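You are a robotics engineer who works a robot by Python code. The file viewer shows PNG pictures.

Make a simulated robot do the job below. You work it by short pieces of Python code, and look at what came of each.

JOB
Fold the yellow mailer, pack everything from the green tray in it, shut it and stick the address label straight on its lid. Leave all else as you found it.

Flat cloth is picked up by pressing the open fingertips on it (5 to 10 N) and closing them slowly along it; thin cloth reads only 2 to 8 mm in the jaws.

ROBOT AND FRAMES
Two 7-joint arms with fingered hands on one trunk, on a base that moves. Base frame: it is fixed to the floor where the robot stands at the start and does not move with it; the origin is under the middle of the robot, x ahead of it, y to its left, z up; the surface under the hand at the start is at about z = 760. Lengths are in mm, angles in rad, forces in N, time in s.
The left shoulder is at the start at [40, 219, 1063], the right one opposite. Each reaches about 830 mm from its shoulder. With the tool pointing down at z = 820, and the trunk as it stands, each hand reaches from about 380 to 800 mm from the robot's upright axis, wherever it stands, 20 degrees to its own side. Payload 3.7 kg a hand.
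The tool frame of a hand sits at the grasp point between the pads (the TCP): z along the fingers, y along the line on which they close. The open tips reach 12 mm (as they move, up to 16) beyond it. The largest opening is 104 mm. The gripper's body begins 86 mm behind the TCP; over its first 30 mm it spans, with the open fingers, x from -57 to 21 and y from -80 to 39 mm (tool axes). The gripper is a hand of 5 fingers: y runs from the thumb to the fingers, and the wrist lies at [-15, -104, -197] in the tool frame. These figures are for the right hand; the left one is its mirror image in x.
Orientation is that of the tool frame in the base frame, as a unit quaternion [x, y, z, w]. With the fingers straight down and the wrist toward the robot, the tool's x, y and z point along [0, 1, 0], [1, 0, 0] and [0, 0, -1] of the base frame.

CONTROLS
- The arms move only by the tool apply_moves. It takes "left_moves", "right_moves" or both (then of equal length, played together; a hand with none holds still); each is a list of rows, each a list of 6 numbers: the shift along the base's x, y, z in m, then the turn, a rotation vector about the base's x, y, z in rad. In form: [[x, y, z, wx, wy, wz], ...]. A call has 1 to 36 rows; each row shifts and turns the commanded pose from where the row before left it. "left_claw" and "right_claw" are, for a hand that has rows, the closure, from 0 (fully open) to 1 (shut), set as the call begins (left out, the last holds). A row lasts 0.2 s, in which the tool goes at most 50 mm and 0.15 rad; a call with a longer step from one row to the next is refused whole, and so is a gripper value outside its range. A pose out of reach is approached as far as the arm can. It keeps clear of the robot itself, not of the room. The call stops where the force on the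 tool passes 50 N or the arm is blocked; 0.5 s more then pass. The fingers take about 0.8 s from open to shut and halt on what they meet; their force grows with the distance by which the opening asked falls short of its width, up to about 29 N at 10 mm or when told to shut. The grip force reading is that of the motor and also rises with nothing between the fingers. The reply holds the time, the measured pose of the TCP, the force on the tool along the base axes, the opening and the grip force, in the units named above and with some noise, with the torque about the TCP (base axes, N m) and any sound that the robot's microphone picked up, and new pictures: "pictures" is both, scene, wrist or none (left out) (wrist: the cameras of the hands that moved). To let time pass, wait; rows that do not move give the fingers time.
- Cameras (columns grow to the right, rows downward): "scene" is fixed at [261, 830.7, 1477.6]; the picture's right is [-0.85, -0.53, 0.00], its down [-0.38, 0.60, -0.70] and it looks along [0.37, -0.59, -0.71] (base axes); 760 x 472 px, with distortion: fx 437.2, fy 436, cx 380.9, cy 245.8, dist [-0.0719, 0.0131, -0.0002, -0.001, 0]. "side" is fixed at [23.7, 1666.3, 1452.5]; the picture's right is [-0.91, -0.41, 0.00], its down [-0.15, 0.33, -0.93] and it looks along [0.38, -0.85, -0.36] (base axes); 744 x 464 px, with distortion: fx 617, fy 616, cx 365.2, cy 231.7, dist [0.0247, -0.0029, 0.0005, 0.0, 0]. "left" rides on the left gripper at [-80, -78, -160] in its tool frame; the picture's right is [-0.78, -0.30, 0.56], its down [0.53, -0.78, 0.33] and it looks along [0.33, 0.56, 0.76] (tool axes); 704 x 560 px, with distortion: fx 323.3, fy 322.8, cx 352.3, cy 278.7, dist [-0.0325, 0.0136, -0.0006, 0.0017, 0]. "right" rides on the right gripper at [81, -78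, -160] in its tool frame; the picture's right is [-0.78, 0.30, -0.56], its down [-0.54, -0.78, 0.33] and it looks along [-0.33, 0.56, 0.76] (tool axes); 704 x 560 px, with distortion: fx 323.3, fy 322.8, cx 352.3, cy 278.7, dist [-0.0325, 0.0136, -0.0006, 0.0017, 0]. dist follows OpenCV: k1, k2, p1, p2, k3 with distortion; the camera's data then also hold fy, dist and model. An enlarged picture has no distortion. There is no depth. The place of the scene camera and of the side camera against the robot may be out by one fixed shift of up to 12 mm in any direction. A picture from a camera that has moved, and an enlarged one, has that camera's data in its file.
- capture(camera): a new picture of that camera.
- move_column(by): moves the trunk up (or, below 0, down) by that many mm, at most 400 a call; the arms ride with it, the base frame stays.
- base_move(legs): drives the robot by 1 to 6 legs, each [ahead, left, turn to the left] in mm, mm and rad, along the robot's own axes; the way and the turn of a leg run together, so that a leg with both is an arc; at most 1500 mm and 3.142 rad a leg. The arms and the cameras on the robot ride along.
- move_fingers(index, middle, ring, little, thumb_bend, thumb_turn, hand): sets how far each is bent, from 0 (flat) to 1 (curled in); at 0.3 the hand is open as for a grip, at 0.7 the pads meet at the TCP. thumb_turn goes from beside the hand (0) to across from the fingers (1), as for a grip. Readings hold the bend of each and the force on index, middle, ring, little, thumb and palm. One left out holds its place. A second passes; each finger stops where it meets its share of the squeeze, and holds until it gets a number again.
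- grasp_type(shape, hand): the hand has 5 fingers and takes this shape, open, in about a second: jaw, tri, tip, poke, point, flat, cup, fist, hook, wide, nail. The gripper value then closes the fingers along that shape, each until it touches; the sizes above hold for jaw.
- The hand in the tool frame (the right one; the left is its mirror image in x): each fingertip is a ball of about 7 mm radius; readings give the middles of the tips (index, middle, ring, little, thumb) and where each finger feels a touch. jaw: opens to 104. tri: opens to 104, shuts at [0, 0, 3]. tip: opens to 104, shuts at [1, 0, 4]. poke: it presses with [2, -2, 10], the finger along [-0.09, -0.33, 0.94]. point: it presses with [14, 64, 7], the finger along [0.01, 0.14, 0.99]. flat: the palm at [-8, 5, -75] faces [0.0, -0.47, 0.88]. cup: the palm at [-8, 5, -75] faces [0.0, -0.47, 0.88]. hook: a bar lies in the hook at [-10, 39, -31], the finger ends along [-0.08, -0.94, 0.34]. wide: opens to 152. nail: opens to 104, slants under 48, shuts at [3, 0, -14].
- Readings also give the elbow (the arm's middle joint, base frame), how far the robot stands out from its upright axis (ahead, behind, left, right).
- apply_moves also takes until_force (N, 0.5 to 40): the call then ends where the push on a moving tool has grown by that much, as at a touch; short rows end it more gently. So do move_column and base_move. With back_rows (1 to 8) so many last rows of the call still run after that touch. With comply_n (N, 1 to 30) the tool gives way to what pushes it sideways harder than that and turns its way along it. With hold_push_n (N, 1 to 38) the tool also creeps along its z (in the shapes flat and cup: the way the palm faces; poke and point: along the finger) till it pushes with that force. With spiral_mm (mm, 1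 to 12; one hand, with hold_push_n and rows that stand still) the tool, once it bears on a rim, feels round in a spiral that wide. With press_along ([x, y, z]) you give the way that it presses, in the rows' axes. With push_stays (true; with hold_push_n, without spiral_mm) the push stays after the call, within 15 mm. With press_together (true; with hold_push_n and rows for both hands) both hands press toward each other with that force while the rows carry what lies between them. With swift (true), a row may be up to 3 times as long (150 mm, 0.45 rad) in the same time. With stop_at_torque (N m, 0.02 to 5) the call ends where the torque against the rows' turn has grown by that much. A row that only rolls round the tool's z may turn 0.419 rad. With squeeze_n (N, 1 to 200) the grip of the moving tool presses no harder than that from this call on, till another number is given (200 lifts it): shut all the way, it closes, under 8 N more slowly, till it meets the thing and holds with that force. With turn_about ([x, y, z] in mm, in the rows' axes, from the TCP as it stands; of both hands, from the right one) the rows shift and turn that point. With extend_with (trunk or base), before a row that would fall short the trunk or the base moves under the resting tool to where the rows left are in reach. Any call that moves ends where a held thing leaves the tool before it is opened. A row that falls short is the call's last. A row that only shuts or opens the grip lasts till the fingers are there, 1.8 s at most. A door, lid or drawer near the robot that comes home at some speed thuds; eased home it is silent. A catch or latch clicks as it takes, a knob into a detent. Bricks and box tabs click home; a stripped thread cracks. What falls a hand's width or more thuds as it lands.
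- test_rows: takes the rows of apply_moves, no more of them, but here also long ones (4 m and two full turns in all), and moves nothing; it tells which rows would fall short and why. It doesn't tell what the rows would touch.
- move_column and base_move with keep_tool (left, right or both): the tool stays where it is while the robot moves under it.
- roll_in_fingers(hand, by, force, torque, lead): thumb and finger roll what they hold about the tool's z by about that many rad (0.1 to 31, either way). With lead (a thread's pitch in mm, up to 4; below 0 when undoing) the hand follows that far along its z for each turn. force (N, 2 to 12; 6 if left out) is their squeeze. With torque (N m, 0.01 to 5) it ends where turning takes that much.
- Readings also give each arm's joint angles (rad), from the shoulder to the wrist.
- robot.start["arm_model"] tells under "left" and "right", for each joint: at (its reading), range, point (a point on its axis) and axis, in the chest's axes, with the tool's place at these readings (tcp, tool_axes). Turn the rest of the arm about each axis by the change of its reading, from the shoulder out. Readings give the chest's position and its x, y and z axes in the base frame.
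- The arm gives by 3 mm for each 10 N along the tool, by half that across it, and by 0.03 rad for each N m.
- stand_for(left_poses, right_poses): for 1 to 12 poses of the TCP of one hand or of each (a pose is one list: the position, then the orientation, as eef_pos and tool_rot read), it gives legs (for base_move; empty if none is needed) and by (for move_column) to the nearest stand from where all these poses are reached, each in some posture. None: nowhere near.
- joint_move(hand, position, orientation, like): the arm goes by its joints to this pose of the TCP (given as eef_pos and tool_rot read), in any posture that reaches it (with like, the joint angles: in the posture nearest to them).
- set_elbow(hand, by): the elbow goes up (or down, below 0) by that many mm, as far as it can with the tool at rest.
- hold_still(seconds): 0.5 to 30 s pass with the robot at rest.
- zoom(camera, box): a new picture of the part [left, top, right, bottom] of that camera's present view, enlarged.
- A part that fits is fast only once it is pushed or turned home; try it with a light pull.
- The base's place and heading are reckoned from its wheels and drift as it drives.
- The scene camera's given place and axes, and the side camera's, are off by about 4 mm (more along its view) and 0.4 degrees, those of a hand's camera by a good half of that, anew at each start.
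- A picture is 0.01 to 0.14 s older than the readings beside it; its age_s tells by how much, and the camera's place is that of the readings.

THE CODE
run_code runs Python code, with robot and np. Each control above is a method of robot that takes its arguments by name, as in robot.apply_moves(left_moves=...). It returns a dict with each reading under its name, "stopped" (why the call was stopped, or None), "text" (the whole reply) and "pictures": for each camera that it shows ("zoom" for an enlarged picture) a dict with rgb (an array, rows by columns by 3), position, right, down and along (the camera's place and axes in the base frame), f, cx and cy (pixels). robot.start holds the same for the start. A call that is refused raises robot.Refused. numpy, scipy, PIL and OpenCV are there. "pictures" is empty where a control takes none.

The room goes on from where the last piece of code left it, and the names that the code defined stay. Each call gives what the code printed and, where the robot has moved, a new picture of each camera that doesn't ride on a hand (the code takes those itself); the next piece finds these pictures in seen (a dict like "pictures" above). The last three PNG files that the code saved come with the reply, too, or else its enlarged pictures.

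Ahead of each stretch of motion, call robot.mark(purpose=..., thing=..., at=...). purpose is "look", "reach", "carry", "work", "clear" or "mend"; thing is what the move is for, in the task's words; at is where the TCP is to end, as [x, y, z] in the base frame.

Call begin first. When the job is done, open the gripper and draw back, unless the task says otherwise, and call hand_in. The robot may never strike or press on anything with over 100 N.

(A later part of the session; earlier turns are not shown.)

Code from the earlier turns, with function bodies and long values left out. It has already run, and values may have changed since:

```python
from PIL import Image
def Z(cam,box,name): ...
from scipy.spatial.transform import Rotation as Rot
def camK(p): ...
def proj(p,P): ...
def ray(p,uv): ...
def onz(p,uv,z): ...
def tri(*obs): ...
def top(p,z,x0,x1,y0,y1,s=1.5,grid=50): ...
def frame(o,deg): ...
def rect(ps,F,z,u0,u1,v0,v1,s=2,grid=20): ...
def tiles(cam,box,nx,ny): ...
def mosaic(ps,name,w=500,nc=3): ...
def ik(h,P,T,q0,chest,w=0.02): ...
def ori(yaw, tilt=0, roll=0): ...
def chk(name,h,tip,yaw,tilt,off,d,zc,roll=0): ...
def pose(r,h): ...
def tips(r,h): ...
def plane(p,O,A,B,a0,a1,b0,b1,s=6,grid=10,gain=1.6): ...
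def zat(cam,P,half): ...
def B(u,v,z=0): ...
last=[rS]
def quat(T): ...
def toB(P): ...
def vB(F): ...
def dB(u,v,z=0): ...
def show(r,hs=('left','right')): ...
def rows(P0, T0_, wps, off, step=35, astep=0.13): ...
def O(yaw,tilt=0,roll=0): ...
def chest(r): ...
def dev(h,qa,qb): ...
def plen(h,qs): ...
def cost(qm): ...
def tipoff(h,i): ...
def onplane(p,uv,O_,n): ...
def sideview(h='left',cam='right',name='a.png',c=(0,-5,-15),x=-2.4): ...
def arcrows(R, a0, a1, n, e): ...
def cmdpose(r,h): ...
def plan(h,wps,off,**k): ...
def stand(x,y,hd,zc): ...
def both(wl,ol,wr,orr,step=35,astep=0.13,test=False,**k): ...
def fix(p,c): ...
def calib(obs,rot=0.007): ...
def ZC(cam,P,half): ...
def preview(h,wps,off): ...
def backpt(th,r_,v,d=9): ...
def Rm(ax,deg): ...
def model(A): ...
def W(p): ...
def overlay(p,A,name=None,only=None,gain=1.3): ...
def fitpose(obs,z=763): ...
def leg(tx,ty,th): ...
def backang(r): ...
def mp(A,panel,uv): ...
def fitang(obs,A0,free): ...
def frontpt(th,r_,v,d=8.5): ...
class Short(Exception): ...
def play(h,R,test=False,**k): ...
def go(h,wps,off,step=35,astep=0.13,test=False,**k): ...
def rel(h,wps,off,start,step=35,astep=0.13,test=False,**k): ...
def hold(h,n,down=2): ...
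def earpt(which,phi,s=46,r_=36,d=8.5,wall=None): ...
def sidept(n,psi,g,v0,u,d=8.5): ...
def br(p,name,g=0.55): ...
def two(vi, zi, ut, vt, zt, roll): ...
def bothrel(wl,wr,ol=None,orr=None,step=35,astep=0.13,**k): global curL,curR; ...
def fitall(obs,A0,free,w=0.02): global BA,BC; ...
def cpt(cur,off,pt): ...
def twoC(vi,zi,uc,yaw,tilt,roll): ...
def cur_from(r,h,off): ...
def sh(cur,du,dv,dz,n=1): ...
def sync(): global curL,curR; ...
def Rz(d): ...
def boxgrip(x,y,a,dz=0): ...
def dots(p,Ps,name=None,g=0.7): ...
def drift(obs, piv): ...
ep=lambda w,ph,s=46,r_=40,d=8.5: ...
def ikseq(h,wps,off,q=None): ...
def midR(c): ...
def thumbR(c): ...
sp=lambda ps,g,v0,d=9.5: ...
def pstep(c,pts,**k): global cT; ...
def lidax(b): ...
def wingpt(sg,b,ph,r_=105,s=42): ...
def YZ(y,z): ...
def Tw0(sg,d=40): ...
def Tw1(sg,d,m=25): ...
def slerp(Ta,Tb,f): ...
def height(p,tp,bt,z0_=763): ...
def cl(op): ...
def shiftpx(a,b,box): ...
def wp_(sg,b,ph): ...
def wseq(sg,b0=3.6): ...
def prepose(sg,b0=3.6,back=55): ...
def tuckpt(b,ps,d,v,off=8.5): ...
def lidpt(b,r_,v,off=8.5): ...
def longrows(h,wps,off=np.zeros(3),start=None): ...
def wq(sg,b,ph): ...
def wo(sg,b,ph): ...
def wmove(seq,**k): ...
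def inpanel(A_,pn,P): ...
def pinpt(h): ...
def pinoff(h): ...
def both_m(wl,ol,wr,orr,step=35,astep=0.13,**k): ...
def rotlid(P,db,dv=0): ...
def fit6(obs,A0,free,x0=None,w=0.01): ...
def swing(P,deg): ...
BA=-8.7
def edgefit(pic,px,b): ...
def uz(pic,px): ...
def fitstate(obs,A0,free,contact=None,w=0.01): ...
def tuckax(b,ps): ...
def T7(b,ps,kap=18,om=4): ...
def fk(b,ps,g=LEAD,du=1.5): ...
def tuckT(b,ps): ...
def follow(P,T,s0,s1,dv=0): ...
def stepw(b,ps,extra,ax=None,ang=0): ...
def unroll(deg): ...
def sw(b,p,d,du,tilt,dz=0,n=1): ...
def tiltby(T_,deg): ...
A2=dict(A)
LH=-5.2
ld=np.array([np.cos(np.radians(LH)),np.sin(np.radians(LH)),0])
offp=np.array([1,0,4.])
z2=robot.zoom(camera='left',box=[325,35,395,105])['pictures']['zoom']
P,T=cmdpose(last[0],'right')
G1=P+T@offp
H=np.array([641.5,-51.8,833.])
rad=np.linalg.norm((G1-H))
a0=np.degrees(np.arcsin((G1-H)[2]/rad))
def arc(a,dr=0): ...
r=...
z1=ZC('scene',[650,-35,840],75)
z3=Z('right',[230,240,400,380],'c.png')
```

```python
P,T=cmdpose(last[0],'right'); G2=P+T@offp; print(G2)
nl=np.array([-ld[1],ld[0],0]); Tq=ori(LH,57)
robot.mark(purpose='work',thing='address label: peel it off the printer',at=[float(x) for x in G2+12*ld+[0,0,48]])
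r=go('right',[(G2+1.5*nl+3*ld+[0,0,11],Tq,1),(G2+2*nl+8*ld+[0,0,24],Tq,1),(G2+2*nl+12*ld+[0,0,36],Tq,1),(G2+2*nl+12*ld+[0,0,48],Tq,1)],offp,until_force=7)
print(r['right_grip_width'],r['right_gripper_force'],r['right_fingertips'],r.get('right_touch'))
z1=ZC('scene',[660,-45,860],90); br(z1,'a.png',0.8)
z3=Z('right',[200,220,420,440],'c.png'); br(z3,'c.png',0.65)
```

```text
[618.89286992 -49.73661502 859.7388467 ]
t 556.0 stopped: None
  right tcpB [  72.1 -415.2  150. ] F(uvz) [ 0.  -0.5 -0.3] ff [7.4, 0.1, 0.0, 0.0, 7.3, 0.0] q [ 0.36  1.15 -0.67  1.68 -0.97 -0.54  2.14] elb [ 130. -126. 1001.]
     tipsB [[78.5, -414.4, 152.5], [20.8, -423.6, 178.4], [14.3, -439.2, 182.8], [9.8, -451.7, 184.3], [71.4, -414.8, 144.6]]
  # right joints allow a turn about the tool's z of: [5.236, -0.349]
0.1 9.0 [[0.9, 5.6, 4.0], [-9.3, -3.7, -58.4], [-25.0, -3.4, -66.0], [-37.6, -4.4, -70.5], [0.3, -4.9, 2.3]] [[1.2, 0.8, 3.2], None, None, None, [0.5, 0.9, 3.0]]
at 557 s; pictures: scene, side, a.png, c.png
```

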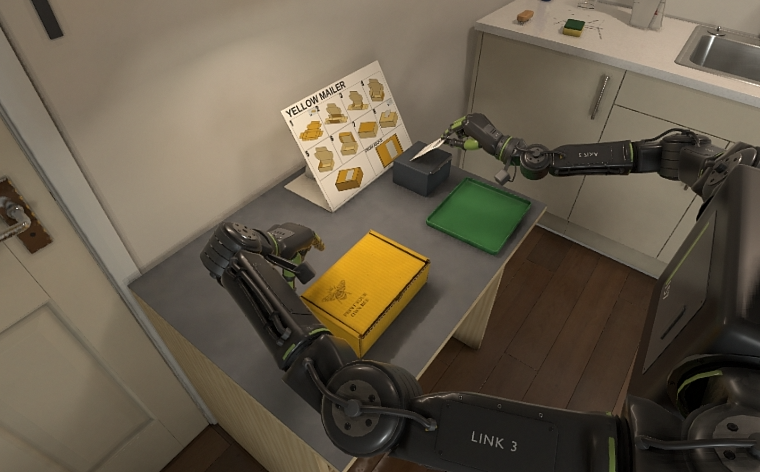

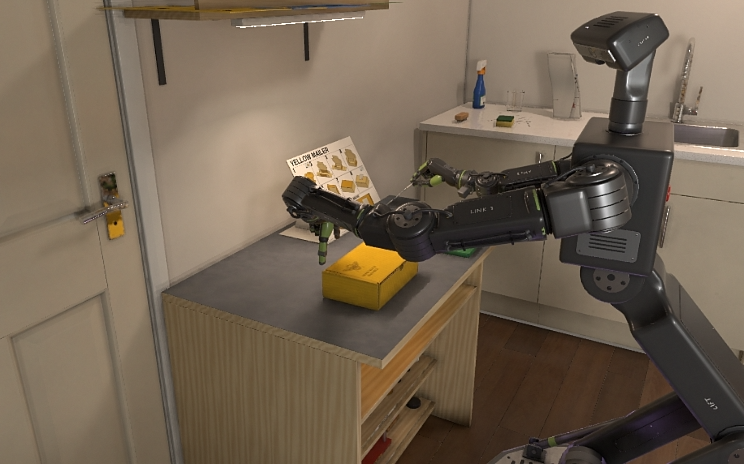

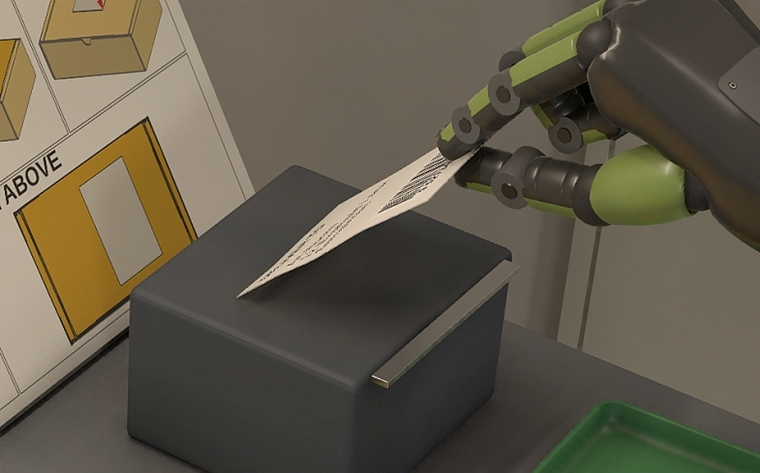

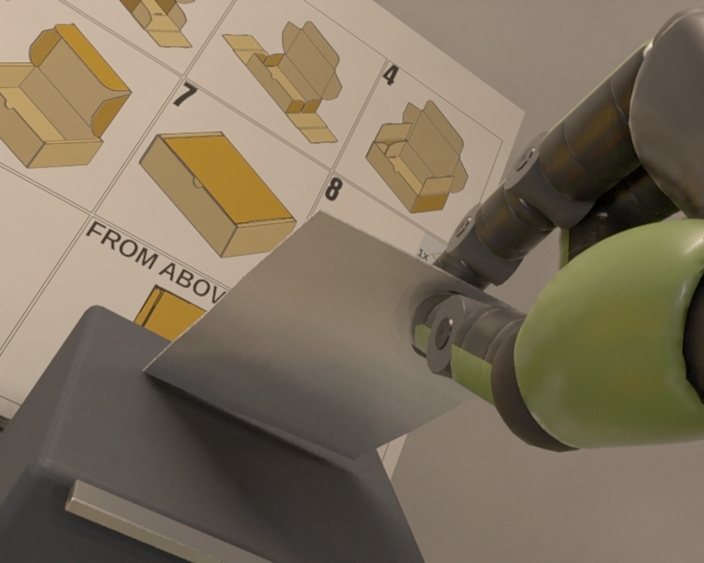

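```python
r=last[0]; P,T=pose(r,'right')
z2=robot.zoom(camera='left',box=[300,10,400,110])['pictures']['zoom']; br(z2,'b.png',0.8)
for n,o in dict(farL=((z1,(237,297)),(z3,(145,371))),nearL=((z1,(427,201)),(z3,(320,210))),farR=((z1,(337,206)),(z3,(355,458)))).items():
    Q,e=tri(*o); print(n,Q.round(1),e,'tool',((Q-P)@T).round(1))
zbox=ZC('scene',B(0,0,60),125); br(zbox,'a.png',0.8)
zsd=ZC('side',B(0,0,45),110); br(zsd,'c.png',0.7)
```

```text
farL [711.2 -19.5 833.3] [1.6, 1.6] tool [ 34.9 -21.8 108.2]
nearL [628.9  -9.3 911.5] [2.0, 2.0] tool [37.8 -0.8 -3.8]
farR [706.5 -95.4 836.4] [2.3, 2.3] tool [-41.  -17.7 108.3]
at 560 s; pictures: b.png, a.png, c.png
```

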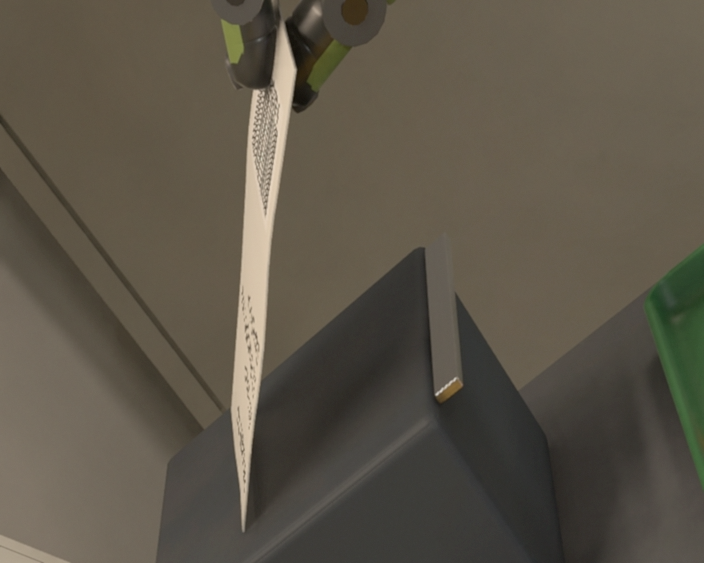

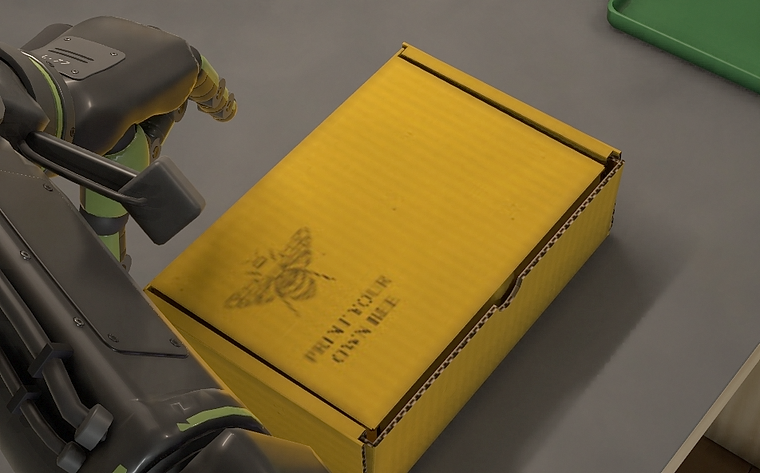

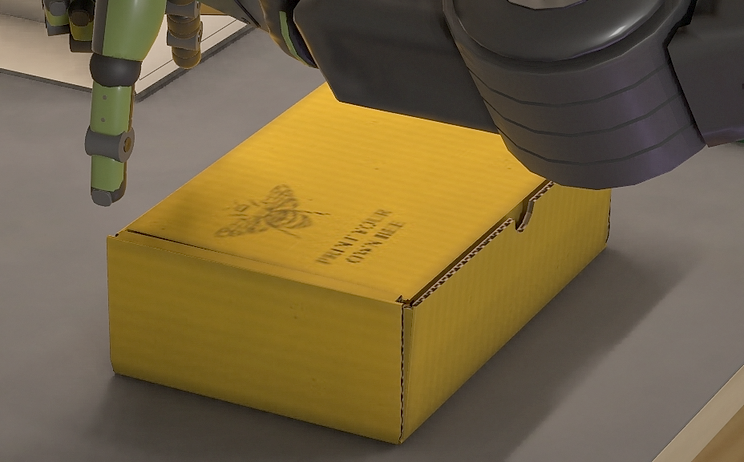

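```python
zlb=robot.zoom(camera='left',box=[360,80,704,430])['pictures']['zoom']; br(zlb,'a.png',0.8)
for n,q,z in (('backR',(399,55),71),('backL',(151,287),71),('frontL',(374,429),67.5),('frontR',(606,164),67.5)):
    print(n,toB(onz(zbox,q,760+z)).round(1))
Q,e=tri((zbox,(151,287)),(zsd,(128,231))); print(toB(Q).round(1),e)
Q,e=tri((zbox,(363,441)),(zsd,(402,305))); print('outer front left',toB(Q).round(1),e)
Q,e=tri((zbox,(143,291)),(zsd,(107,237))); print('outer back left',toB(Q).round(1),e)
A2['lid']=91.5; im=overlay(zbox,A2,None,only=['lid','front','outL']); Image.fromarray(im).resize((1520,946),Image.LANCZOS).save('b.png')
```

```text
backR [  72.2 -106.8   71. ]
backL [ 69.5 103.7  71. ]
frontL [-72.7 100.7  67.5]
frontR [ -69.7 -108.8   67.5]
[ 71.1 102.5  68.4] [0.1, 0.1]
outer front left [-72.8 109.2  68. ] [0.0, 0.0]
outer back left [ 78.4 104.8  63.7] [2.4, 2.4]
at 562 s; pictures: a.png, b.png
```

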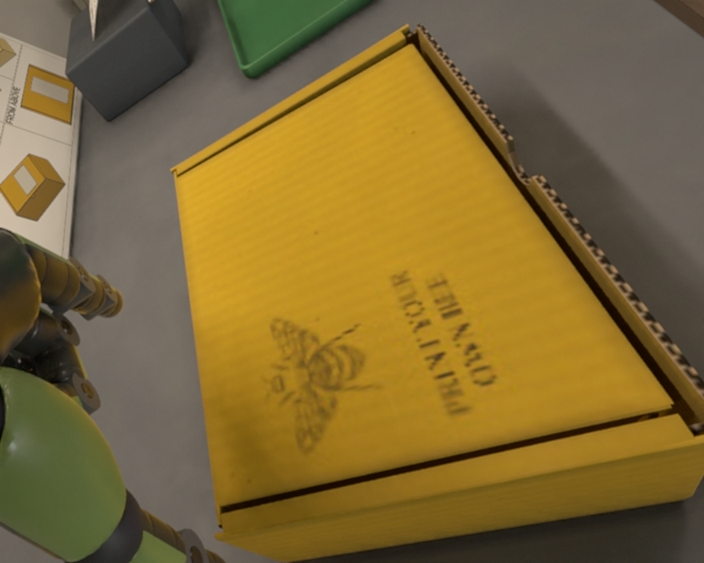

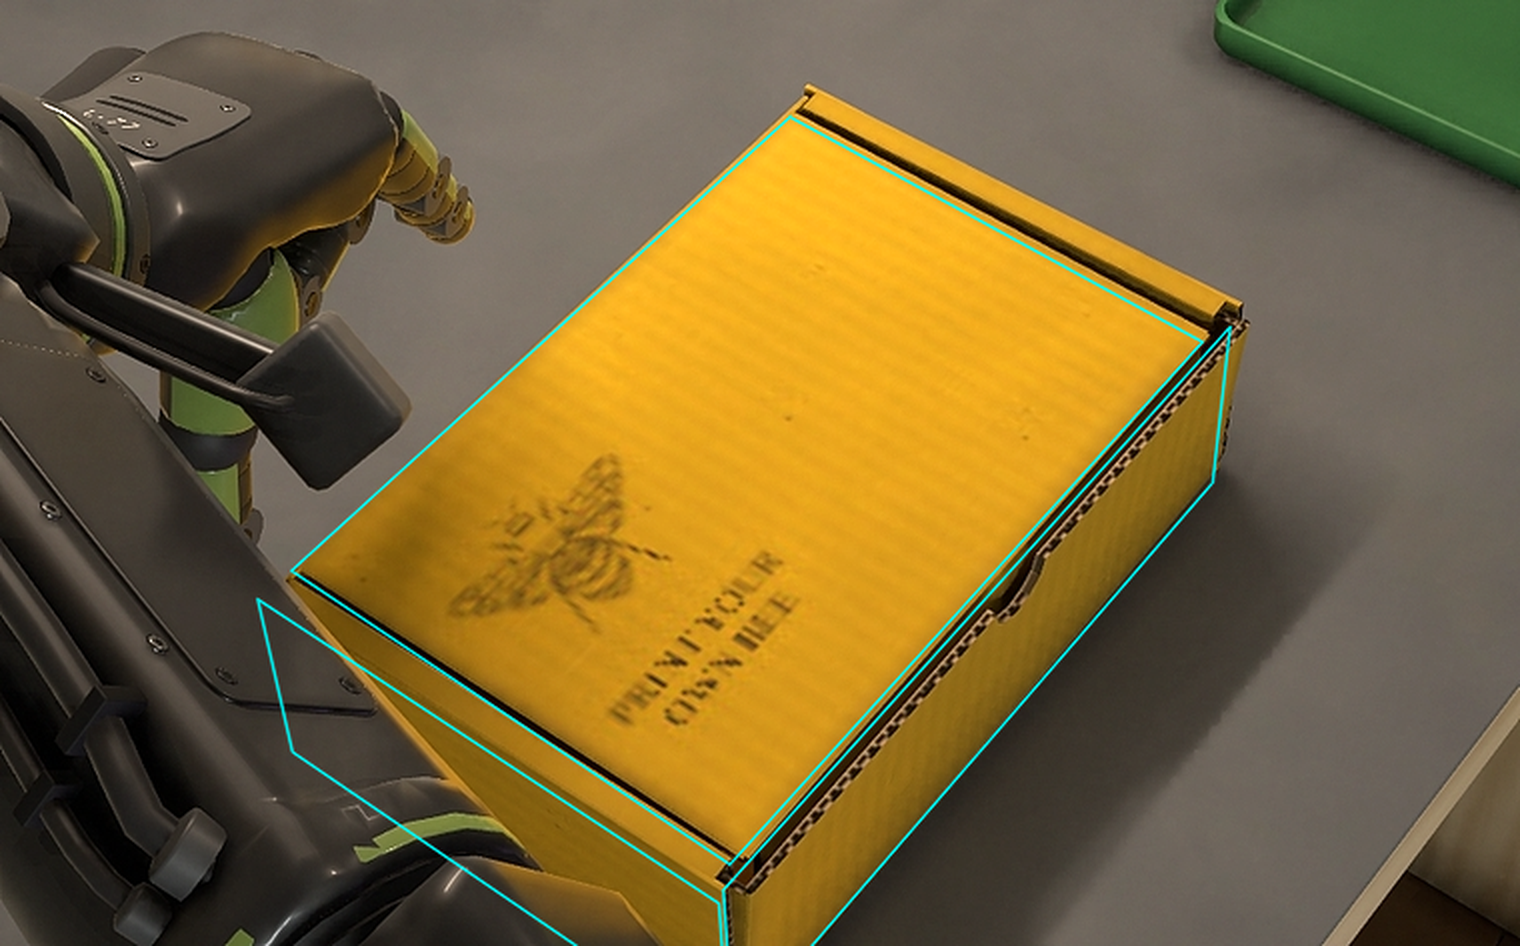

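```python
for n,q,q2,z in (('backR',(177,177),(399,55),70),('backL',(222,506),(151,287),70),('frontL',(668,407),(374,429),67),('frontR',(413,45),(606,164),67)):
    Q,e=tri((zlb,q),(zbox,q2)); print(n,toB(onz(zlb,q,760+z)).round(1),'tri',toB(Q).round(1),e)
BC=B(0,-3,0); BA=BA+0.8; print(BC,BA)
offf=np.array([-3,-20,108.])   # far edge of the label in the tool frame
for tl in (60,64,68):
    T_=O(1.4,tl); Pq=B(57,0,85)-T_@offf; print(tl,toB(Pq).round(1),'wrist',toB(Pq+T_@[-15,-104,-197]).round(0),'cam',toB(Pq+T_@[81,-78,-160]).round(0))
print(robot.test_rows(left_moves=longrows('left',[(B(55,50,110),O(-72,20)),(B(48,0,72),O(-72,25)),(B(-50,0,68),O(-72,25))],[-2,-2,10]))['text'])
```

```text
backR [  71.1 -104.2   70. ] tri [  73.7 -109.4   67. ] [1.0, 1.0]
backL [ 67.4 104.3  70. ] tri [ 62.8 107.9  80.3] [0.7, 0.7]
frontL [-72.4 102.3  67. ] tri [-72.5 101.6  67.4] [0.8, 0.8]
frontR [ -71.3 -103.2   67. ] tri [ -70.8 -107.6   66.1] [2.1, 2.1]
[587.14506409 369.02170944 760.        ] -3.3724012932012375
60 [-26.6   1.  156.3] wrist [-249.  -19.  165.] cam [-206.   78.  169.]
64 [-31.3   0.8 150.3] wrist [-254.  -20.  143.] cam [-211.   77.  150.]
68 [-35.7   0.7 144. ] wrist [-257.  -20.  121.] cam [-215.   77.  132.]
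every row is in reach
left fingertips at the last pose, as now bent (base frame): [[553.0, 324.0, 859.0], [541.0, 400.0, 879.0], [556.0, 411.0, 885.0], [566.0, 416.0, 890.0], [526.0, 426.0, 812.0]]
at 565 s; pictures: scene, side
```

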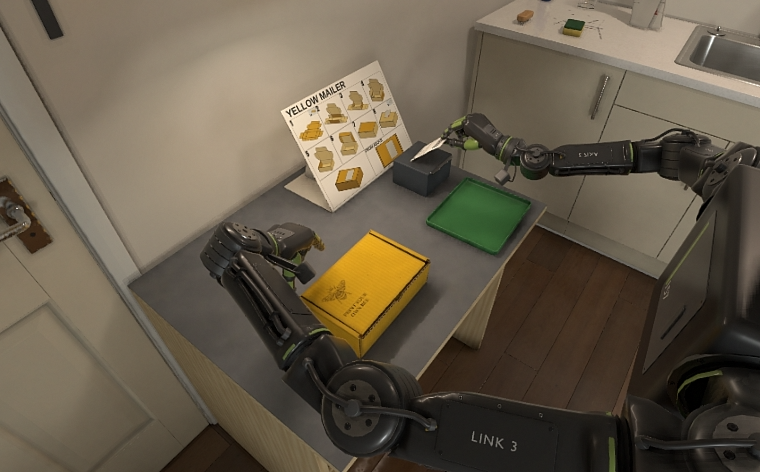

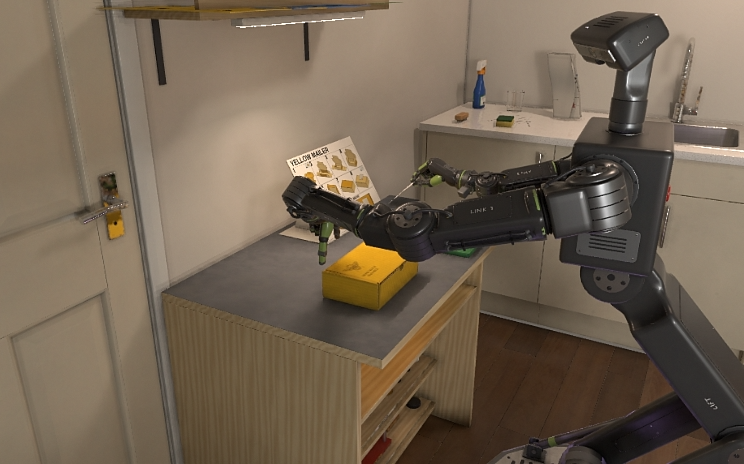

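```python
P,T=pose(last[0],'right'); F0=P+T@offf; print(F0)
Th=O(1.4,70)
wps=[(F0+[-8,8,20],slerp(T,Th,0.15),1),(F0+[-25,70,35],slerp(T,Th,0.4)),(B(60,-110,108),slerp(T,Th,0.9)),(B(57,-25,96),Th),(B(57,0,90),Th,2)]
robot.mark(purpose='carry',thing='address label',at=[float(x) for x in B(57,0,90)-Th@offf])
r=go('right',wps,offf,step=40)
print(r['right_grip_width'],r['right_fingertips'],r.get('right_touch'))
z1=ZC('scene',B(0,0,90),120); br(z1,'a.png',0.85)
z2=robot.zoom(camera='left',box=[360,60,704,400])['pictures']['zoom']; br(z2,'b.png',0.85)
z3=Z('right',[170,220,450,500],'c.png'); br(z3,'c.png',0.7)
```

```text
[708.53472287 -57.36557961 834.75500741]
t 569.1 stopped: None
  right tcpB [-38.2  -0.5 147.2] F(uvz) [-0.1 -0.1 -0.3] ff [7.7, 0.0, 0.0, 0.0, 7.4, 0.0] q [ 0.4   0.24 -1.11  1.81 -1.34 -1.15  1.49] elb [196. 100. 843.]
     tipsB [[-32.1, 2.3, 150.3], [-93.9, -11.4, 164.0], [-100.5, -27.3, 167.0], [-104.6, -40.1, 167.7], [-37.7, -0.2, 141.8]]
  # right joints allow a turn about the tool's z of: [0.873, -4.189]
0.1 [[2.6, 5.1, 4.7], [-9.3, -3.7, -58.4], [-25.0, -3.4, -66.0], [-37.6, -4.4, -70.5], [0.3, -4.9, 2.3]] [[1.1, 0.7, 2.5], None, None, None, [0.7, 0.6, 2.8]]
at 571 s; pictures: scene, side, a.png, b.png, c.png
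```

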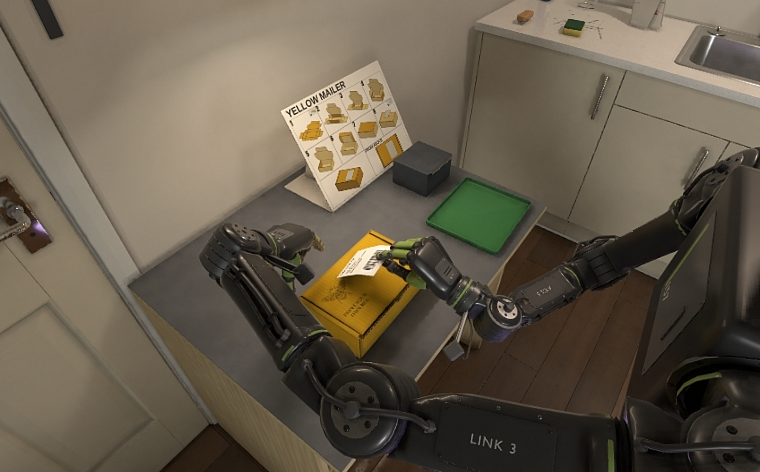

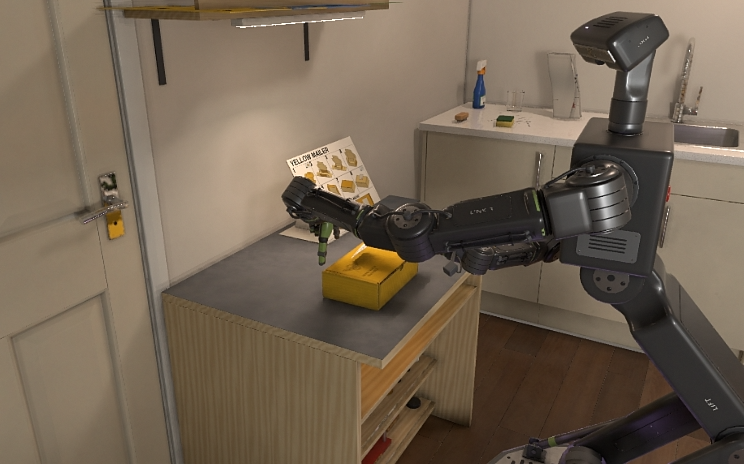

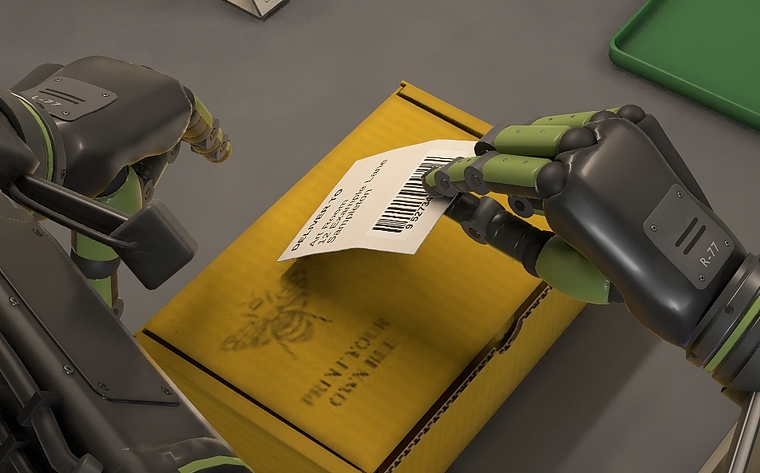

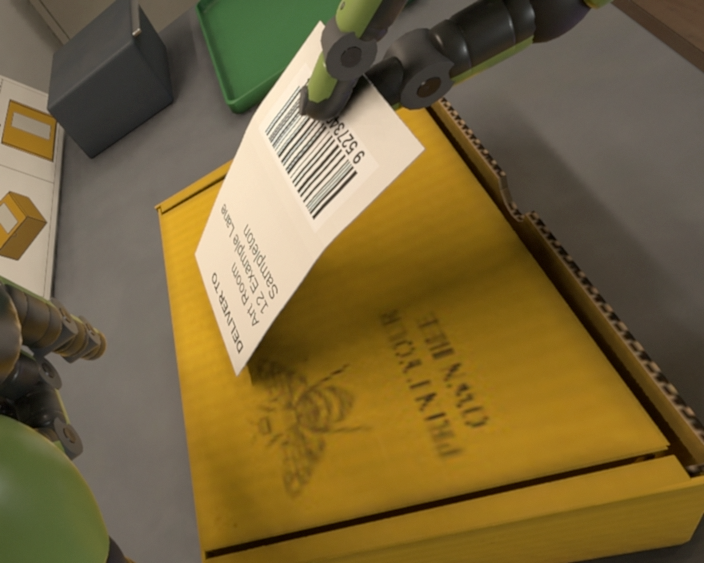

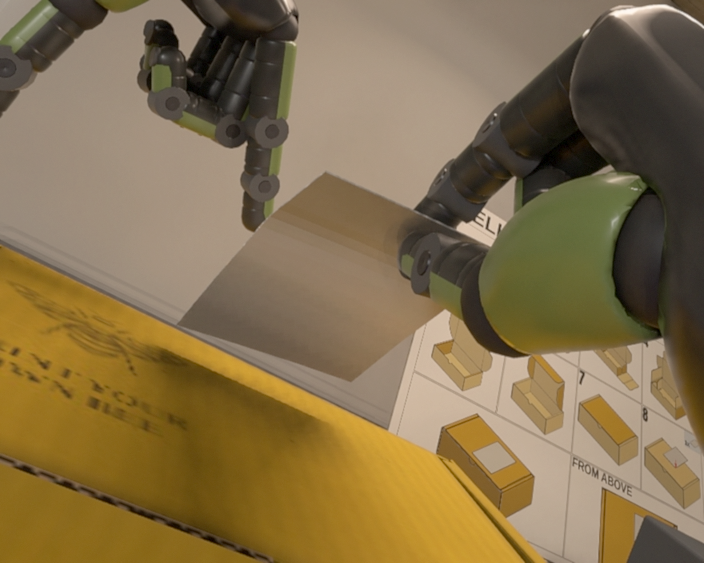

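```python
def corners(obs):
    out={}
    for n,o in obs.items():
        Q,e=tri(*o); out[n]=toB(Q); print(n,toB(Q).round(1),e)
    return out
C=corners(dict(farL=((z1,(277,261)),(z2,(237,376)),(z3,(178,324))),farR=((z1,(357,161)),(z2,(195,255)),(z3,(352,381))),nearL=((z1,(414,254)),(z2,(424,149)),(z3,(326,172))),nearR=((z1,(480,142)),(z2,(321,20)))))
C2=corners(dict(lidBL=((z1,(143,328)),(z2,(206,552))),lidBR=((z1,(396,93)),(z2,(162,212)),(z3,(437,456))),lidFL=((z1,(362,470)),(z2,(667,446)))))
for a,b in (('farL','farR'),('nearL','nearR')):
    d=C[a]-C[b]; print(a,np.linalg.norm(d).round(1),'yaw',np.degrees(np.arctan2(-d[0],d[1])).round(1),'roll',np.degrees(np.arcsin(d[2]/np.linalg.norm(d))).round(1),'mid',((C[a]+C[b])/2).round(1))
```

```text
farL [40.5 38.7 78.8] [1.2, 1.9, 0.8]
farR [ 46.5 -36.3  86.2] [0.9, 2.0, 1.2]
nearL [-48.4  39.1 145.7] [1.0, 1.5, 0.7]
nearR [-40.9 -25.6 159.8] [2.3, 2.3]
lidBL [ 62.4 112.8  85.7] [0.8, 0.8]
lidBR [  70.6 -104.4   70.1] [1.4, 1.4, 0.1]
lidFL [-69.4 109.4  75. ] [0.2, 0.2]
farL 75.6 yaw 4.6 roll -5.7 mid [43.5  1.2 82.5]
nearL 66.7 yaw 6.6 roll -12.2 mid [-44.7   6.8 152.8]
at 571 s; pictures: none, as the robot has not moved
```

```python
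def axis(lines):
    N=[]
    for p,a,b in lines:
        n=np.cross(ray(p,a)[1],ray(p,b)[1]); N.append(n/np.linalg.norm(n))
    N=np.array(N); u,s,vt=np.linalg.svd(N); a=vt[-1]; a=a*np.sign(vB(a)[1]); d=vB(a)
    print('yaw',np.degrees(np.arctan2(-d[0],d[1])).round(2),'roll',np.degrees(np.arcsin(d[2])).round(2),'res deg',np.degrees(N@a).round(2)); return a
ax=axis([(z1,(277,261),(357,161)),(z2,(237,376),(195,255)),(z3,(178,324),(352,381)),(z2,(424,149),(321,20)),(z3,(326,172),(415,211)),(z1,(414,254),(452,199))])
axb=axis([(z1,(143,328),(396,93)),(z2,(202,552),(158,212)),(z3,(0,243),(437,456)),(z2,(667,446),(430,110)),(z1,(362,470),(530,291))])
Image.fromarray(np.hstack([np.asarray(z1['rgb'])[120:300,250:510],np.asarray(z3['rgb'])[150:330,160:440]]).astype(np.uint8)).resize((1620,540),Image.LANCZOS).save('a.png')
```

```text
yaw 4.49 roll -6.94 res deg [ 0.69  0.04  0.83  0.13 -0.7  -1.07]
yaw -0.62 roll 0.17 res deg [-0.42 -0.78  0.22  0.11  0.99]
at 571 s; pictures: a.png
```

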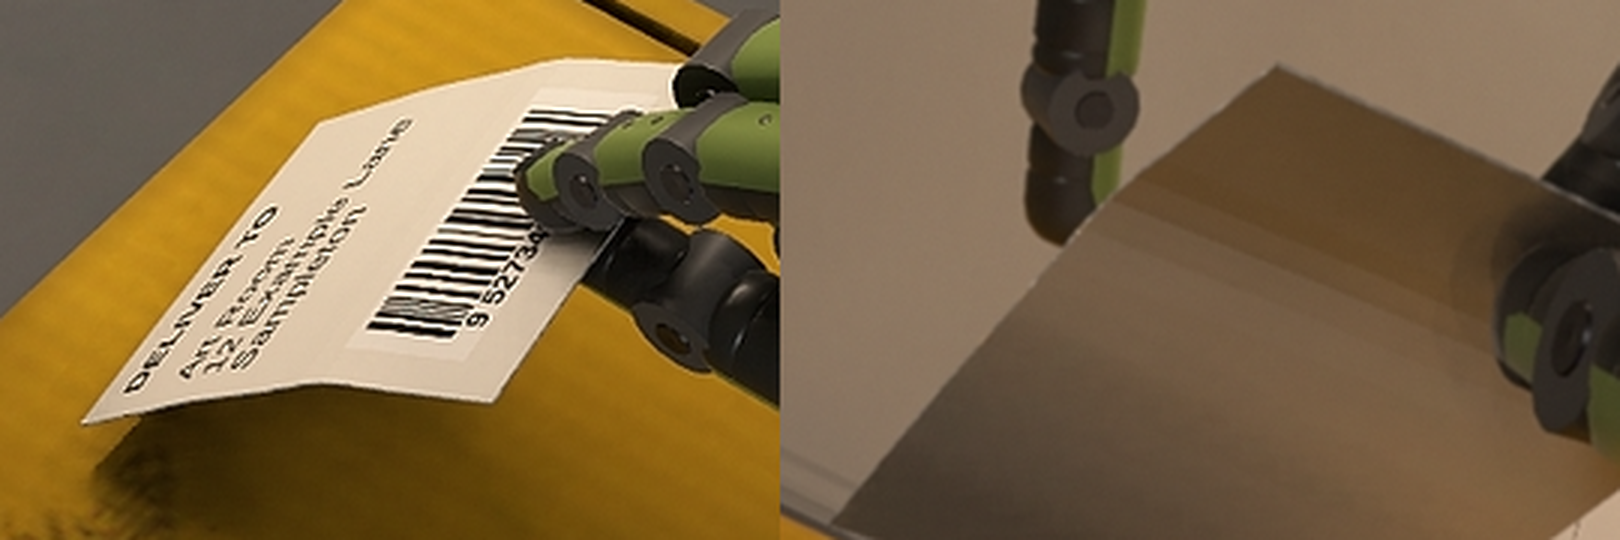

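```python
P,T=pose(last[0],'right')
Fm=B(*((C['farL']+C['farR'])/2)); offf=(Fm-P)@T; print(offf)
tv=dB(np.sin(np.radians(0.2)),1,0); c=np.cross(ax,tv); Rc=Rot.from_rotvec(c/np.linalg.norm(c)*np.arcsin(np.linalg.norm(c))).as_matrix()
Tc=Rc@T
robot.mark(purpose='carry',thing='address label: square it over the lid',at=[float(x) for x in B(57,0,77)-Tc@offf])
r=go('right',[(B(54,0,81),Tc,2),(B(57,0,77),Tc,1)],offf)
robot.mark(purpose='reach',thing='address label: left index to pin its far end',at=[float(x) for x in B(50,0,80)])
r=robot.grasp_type(shape='poke',hand='left'); show(r)
print(r['right_fingertips'],r['left_fingertips'])
z1=ZC('scene',B(0,0,90),120); br(z1,'a.png',0.85)
z2=robot.zoom(camera='left',box=[360,60,704,400])['pictures']['zoom']; br(z2,'b.png',0.85)
z3=Z('right',[170,220,450,500],'c.png'); br(z3,'c.png',0.7)
```

```text
[ -0.58574301 -32.37250458  99.05786803]
t 571.9 stopped: None
  right tcpB [-25.3  -3.7 140.6] F(uvz) [-0.  -0.9 -0.2] ff [7.5, 0.1, 0.1, 0.1, 7.3, 0.0] q [ 0.4   0.16 -1.08  1.7  -1.39 -1.22  1.61] elb [203. 125. 837.]
     tipsB [[-19.0, -1.9, 144.0], [-81.9, -11.7, 156.2], [-89.8, -27.2, 157.3], [-95.1, -39.5, 156.4], [-24.8, -2.8, 135.3]]
  # right joints allow a turn about the tool's z of: [0.698, -5.585]
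t 573.7 stopped: None
  left tcpB [ 72.7  85.6 118.8] F(uvz) [-0.6  0.2 -0.3] ff [0.0, 0.0, 0.0, 0.0, 0.0, 0.0] q [ 1.27  0.27 -0.97  0.69  1.74 -1.29 -1.18] elb [ 375.  668. 1048.]
     tipsB [[72.1, 79.1, 114.7], [79.5, 97.6, 158.7], [93.1, 106.7, 169.0], [105.9, 109.9, 171.8], [60.9, 88.9, 157.3]]
  right tcpB [-25.6  -3.3 141. ] F(uvz) [ 0.4 -0.2  0.4] ff [7.6, 0.0, 0.1, 0.0, 7.4, 0.0] q [ 0.4   0.16 -1.08  1.7  -1.39 -1.22  1.61] elb [198. 122. 842.]
     tipsB [[-19.3, -1.5, 144.4], [-82.2, -11.3, 156.5], [-90.1, -26.8, 157.6], [-95.4, -39.1, 156.8], [-25.1, -2.4, 135.7]]
[[2.6, 5.1, 4.7], [-9.3, -3.7, -58.4], [-25.0, -3.4, -66.0], [-37.6, -4.4, -70.5], [0.3, -4.9, 2.3]] [[-2.0, 5.4, 5.1], [9.2, -3.3, -41.1], [24.5, -7.5, -52.2], [37.6, -7.5, -55.0], [-10.8, 1.0, -38.9]]
at 574 s; pictures: scene, side, a.png, b.png, c.png
```

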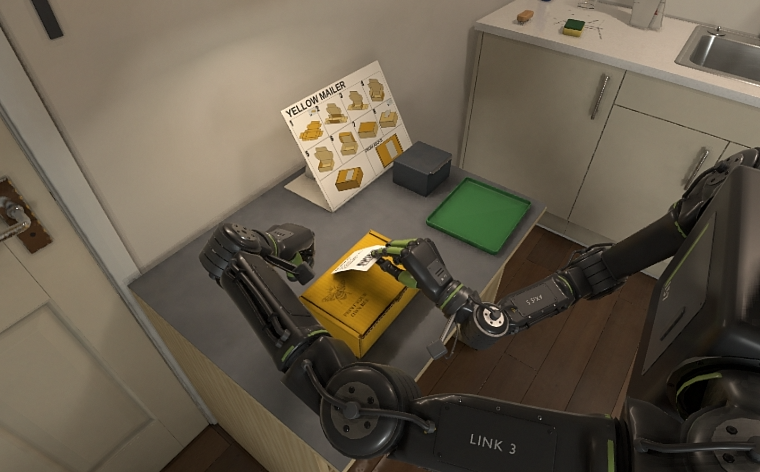

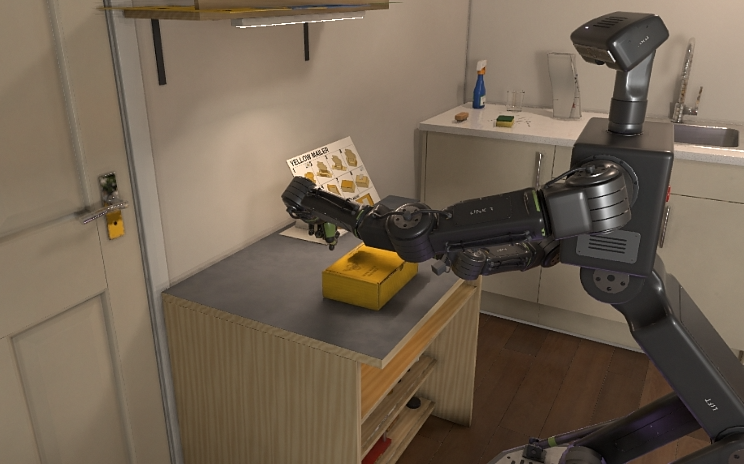

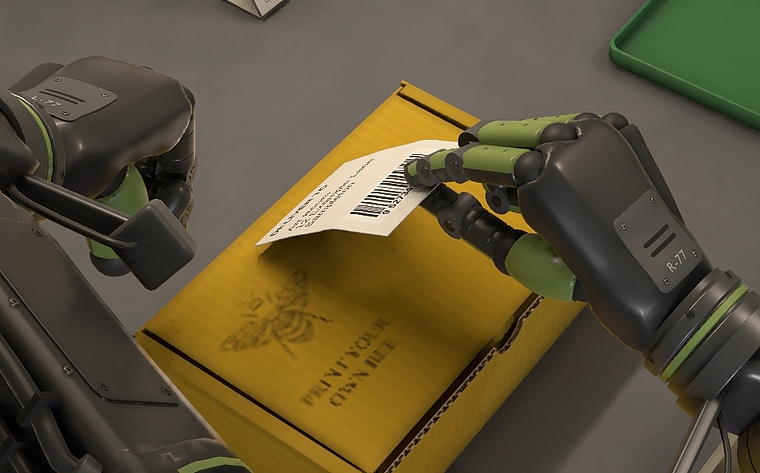

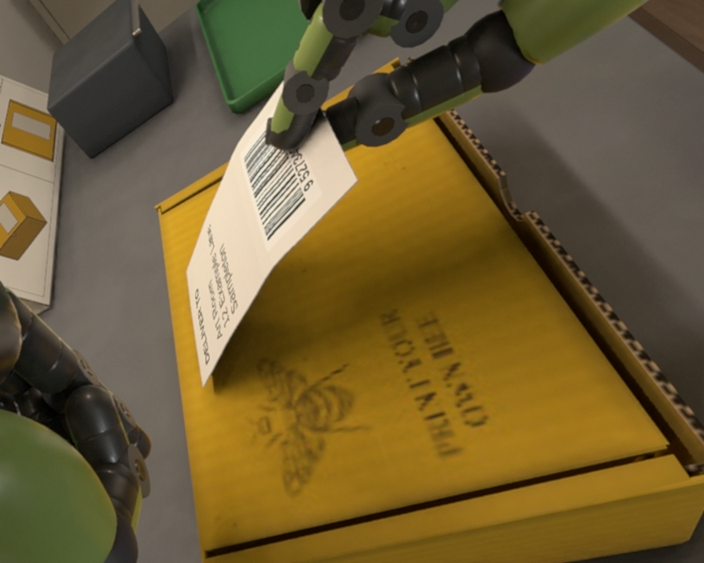

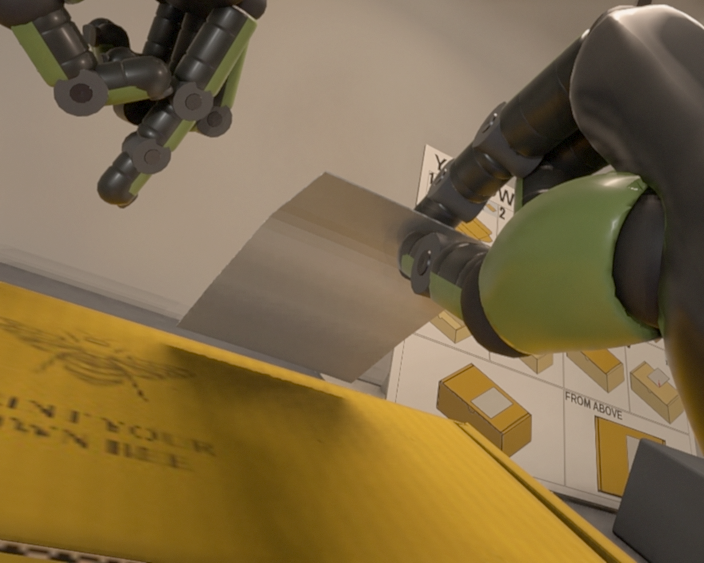

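```python
C=corners(dict(farL=((z1,(255,245)),(z2,(203,386)),(z3,(179,325))),farR=((z1,(343,163)),(z2,(187,273)),(z3,(353,382))),nearL=((z1,(386,237)),(z2,(357,180)),(z3,(326,172)))))
ax=axis([(z1,(255,245),(343,163)),(z2,(203,386),(187,273)),(z3,(179,325),(353,382)),(z2,(357,180),(327,120)),(z3,(326,172),(415,211)),(z1,(386,237),(425,198))])
axb=axis([(z1,(143,328),(396,93)),(z2,(202,552),(158,212)),(z3,(0,282),(452,420))])
print(toB(onz(z1,(143,328),830)),toB(onz(z1,(396,93),830)))
r=last[0]; print(r['left_bend'],r['right_bend'],r['right_joint angles'])
im=dots(z1,[B(57,38,70),B(57,-38,70),B(-57,38,68),B(-57,-38,68),B(71.5,104,70),B(71.5,-104,70)],None,0.85); Image.fromarray(im[40:400,120:560]).resize((1320,1080),Image.LANCZOS).save('a.png')
```

```text
farL [58.  35.3 76.7] [0.9, 2.1, 1.4]
farR [ 58.  -39.8  75.1] [1.2, 2.6, 2.5]
nearL [-30.9  36.2 144. ] [0.9, 1.4, 1.4]
yaw -0.54 roll -0.09 res deg [ 0.01  0.24  0.73 -0.38 -0.81 -0.07]
yaw 0.04 roll 0.09 res deg [ 0.18 -0.16 -0.02]
[ 73.17316617 105.39712669  70.        ] [  72.33655538 -105.375036     70.        ]
[0.68, 0.89, 0.93, 0.92, 1.0, 0.95] [0.7, 1.0, 1.0, 1.0, 0.71, 1.0] [0.396, 0.164, -1.077, 1.705, -1.391, -1.216, 1.611]
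at 574 s; pictures: a.png
```

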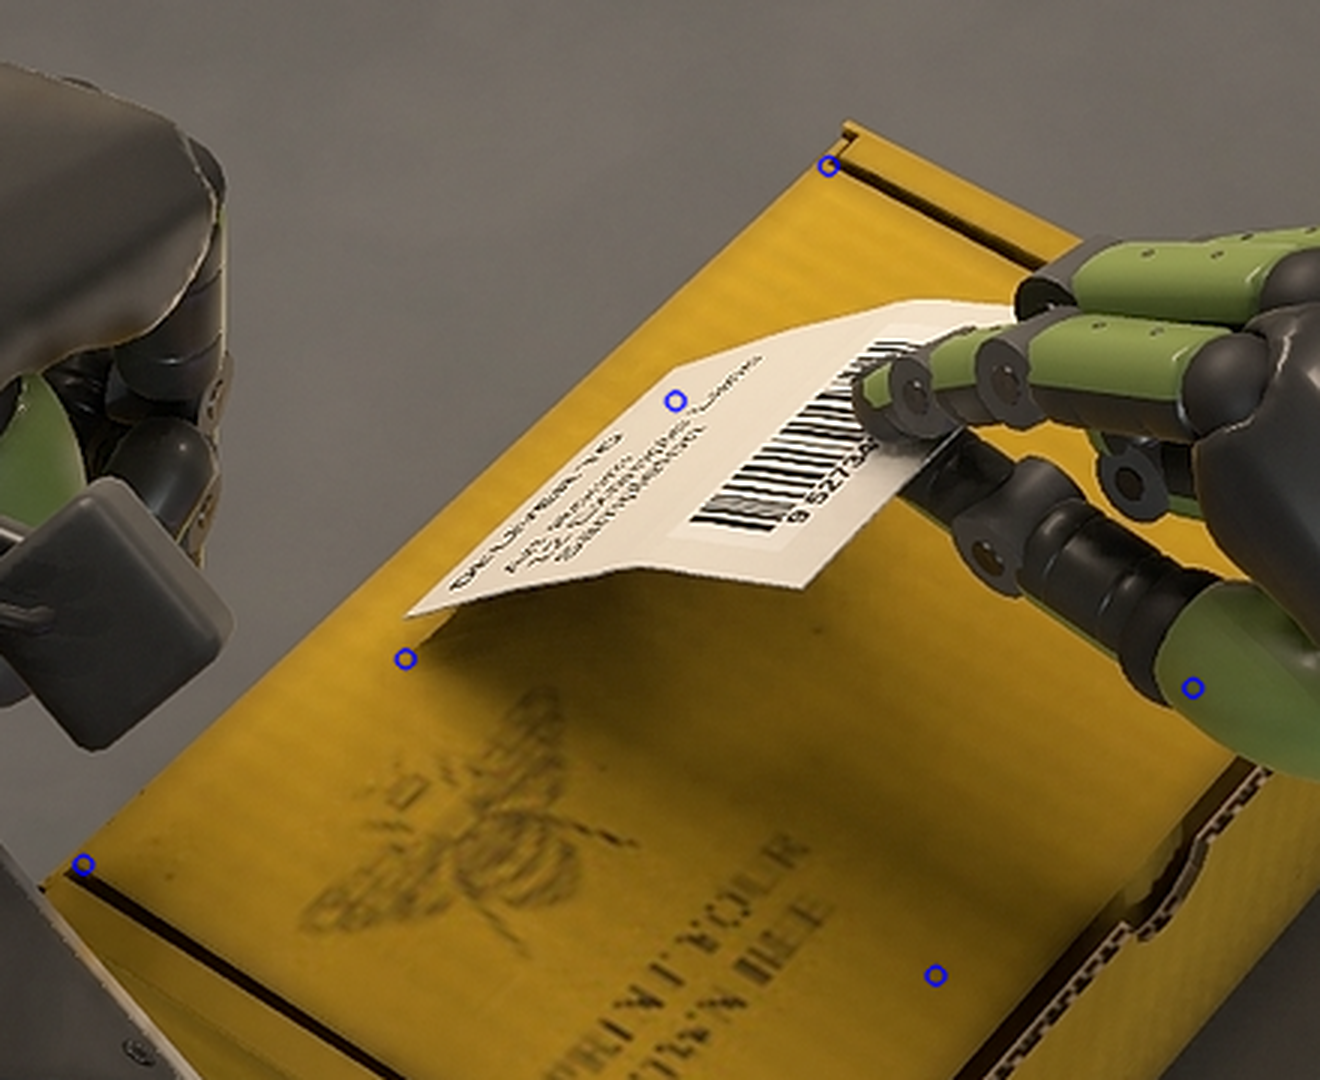

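```python
r=last[0]; P,T=pose(r,'right'); offq=np.array([1,0.5,3.]); Q=toB(P+T@offq); print(Q)
T1=Rot.from_euler('z',0.5,degrees=True).as_matrix()@T
v0=Q[1]+1.6
wr=[(B(-23.2,v0,137.5),T1,1),(B(-24,v0,134),T1,1),(B(-32.8,v0,122.3),tiltby(T1,-3),1),(B(-39.3,v0,110.3),tiltby(T1,-6),1),(B(-42.2,v0,102),tiltby(T1,-8),1),(B(-43.4,v0,98),tiltby(T1,-9),1)]
r0=robot.capture(camera='left'); offl=np.array(r['left_fingertips'][0])
TP=O(-72,24)
Pl,Tl=pose(r,'left')
wl=[(B(66,50,108),slerp(Tl,TP,0.5),3),(B(54,10,97),TP,2),(B(50,0,90),TP,1)]
robot.mark(purpose='carry',thing='address label: lay its far end on the lid',at=[float(x) for x in B(-46,v0,99)])
r=both_m(wl,offl,wr,offq)
print(r['right_fingertips'],r['left_fingertips'])
z1=ZC('scene',B(0,0,80),110); br(z1,'a.png',0.85)
z2=robot.capture(camera='left')['pictures']['left']; br(z2,'b.png',0.85)
z3=Z('right',[170,220,450,500],'c.png'); br(z3,'c.png',0.7)
```

```text
[-22.55037977  -2.4444971  140.55161162]
rows 6 6
t 575.9 stopped: None
  left tcpB [51.5  7.8 92.6] F(uvz) [-0.2 -0.4  0.1] ff [0.1, 0.2, 0.0, 0.1, 0.0, 0.0] q [ 1.03  0.3  -0.89  1.02  1.74 -0.99 -1.04] elb [342. 672. 977.]
     tipsB [[50.0, 5.3, 90.4], [53.3, 32.3, 134.1], [66.3, 43.2, 139.8], [76.2, 50.6, 144.9], [40.1, 24.7, 129.0]]
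  right tcpB [-45.4  -1.4  98.5] F(uvz) [ 1.1 -0.5  0.5] ff [7.5, 0.0, 0.1, 0.0, 7.5, 0.1] q [ 0.32  0.16 -1.07  1.74 -1.29 -1.22  1.53] elb [176. 126. 829.]
     tipsB [[-38.7, 0.5, 100.9], [-98.8, -9.9, 122.8], [-106.3, -25.5, 125.1], [-111.5, -37.9, 125.1], [-45.7, -0.2, 93.1]]
  # left joints allow a turn about the tool's z of: [0.524, -3.142]
  # right joints allow a turn about the tool's z of: [0.698, -4.363]
[[2.6, 5.1, 4.7], [-9.3, -3.7, -58.4], [-25.0, -3.4, -66.0], [-37.6, -4.4, -70.5], [0.6, -4.9, 2.4]] [[-2.2, 0.9, 2.8], [9.2, -3.9, -47.2], [24.9, -7.4, -55.0], [36.6, -8.9, -61.3], [-5.7, -3.1, -41.2]]
at 576 s; pictures: scene, side, a.png, b.png, c.png
```

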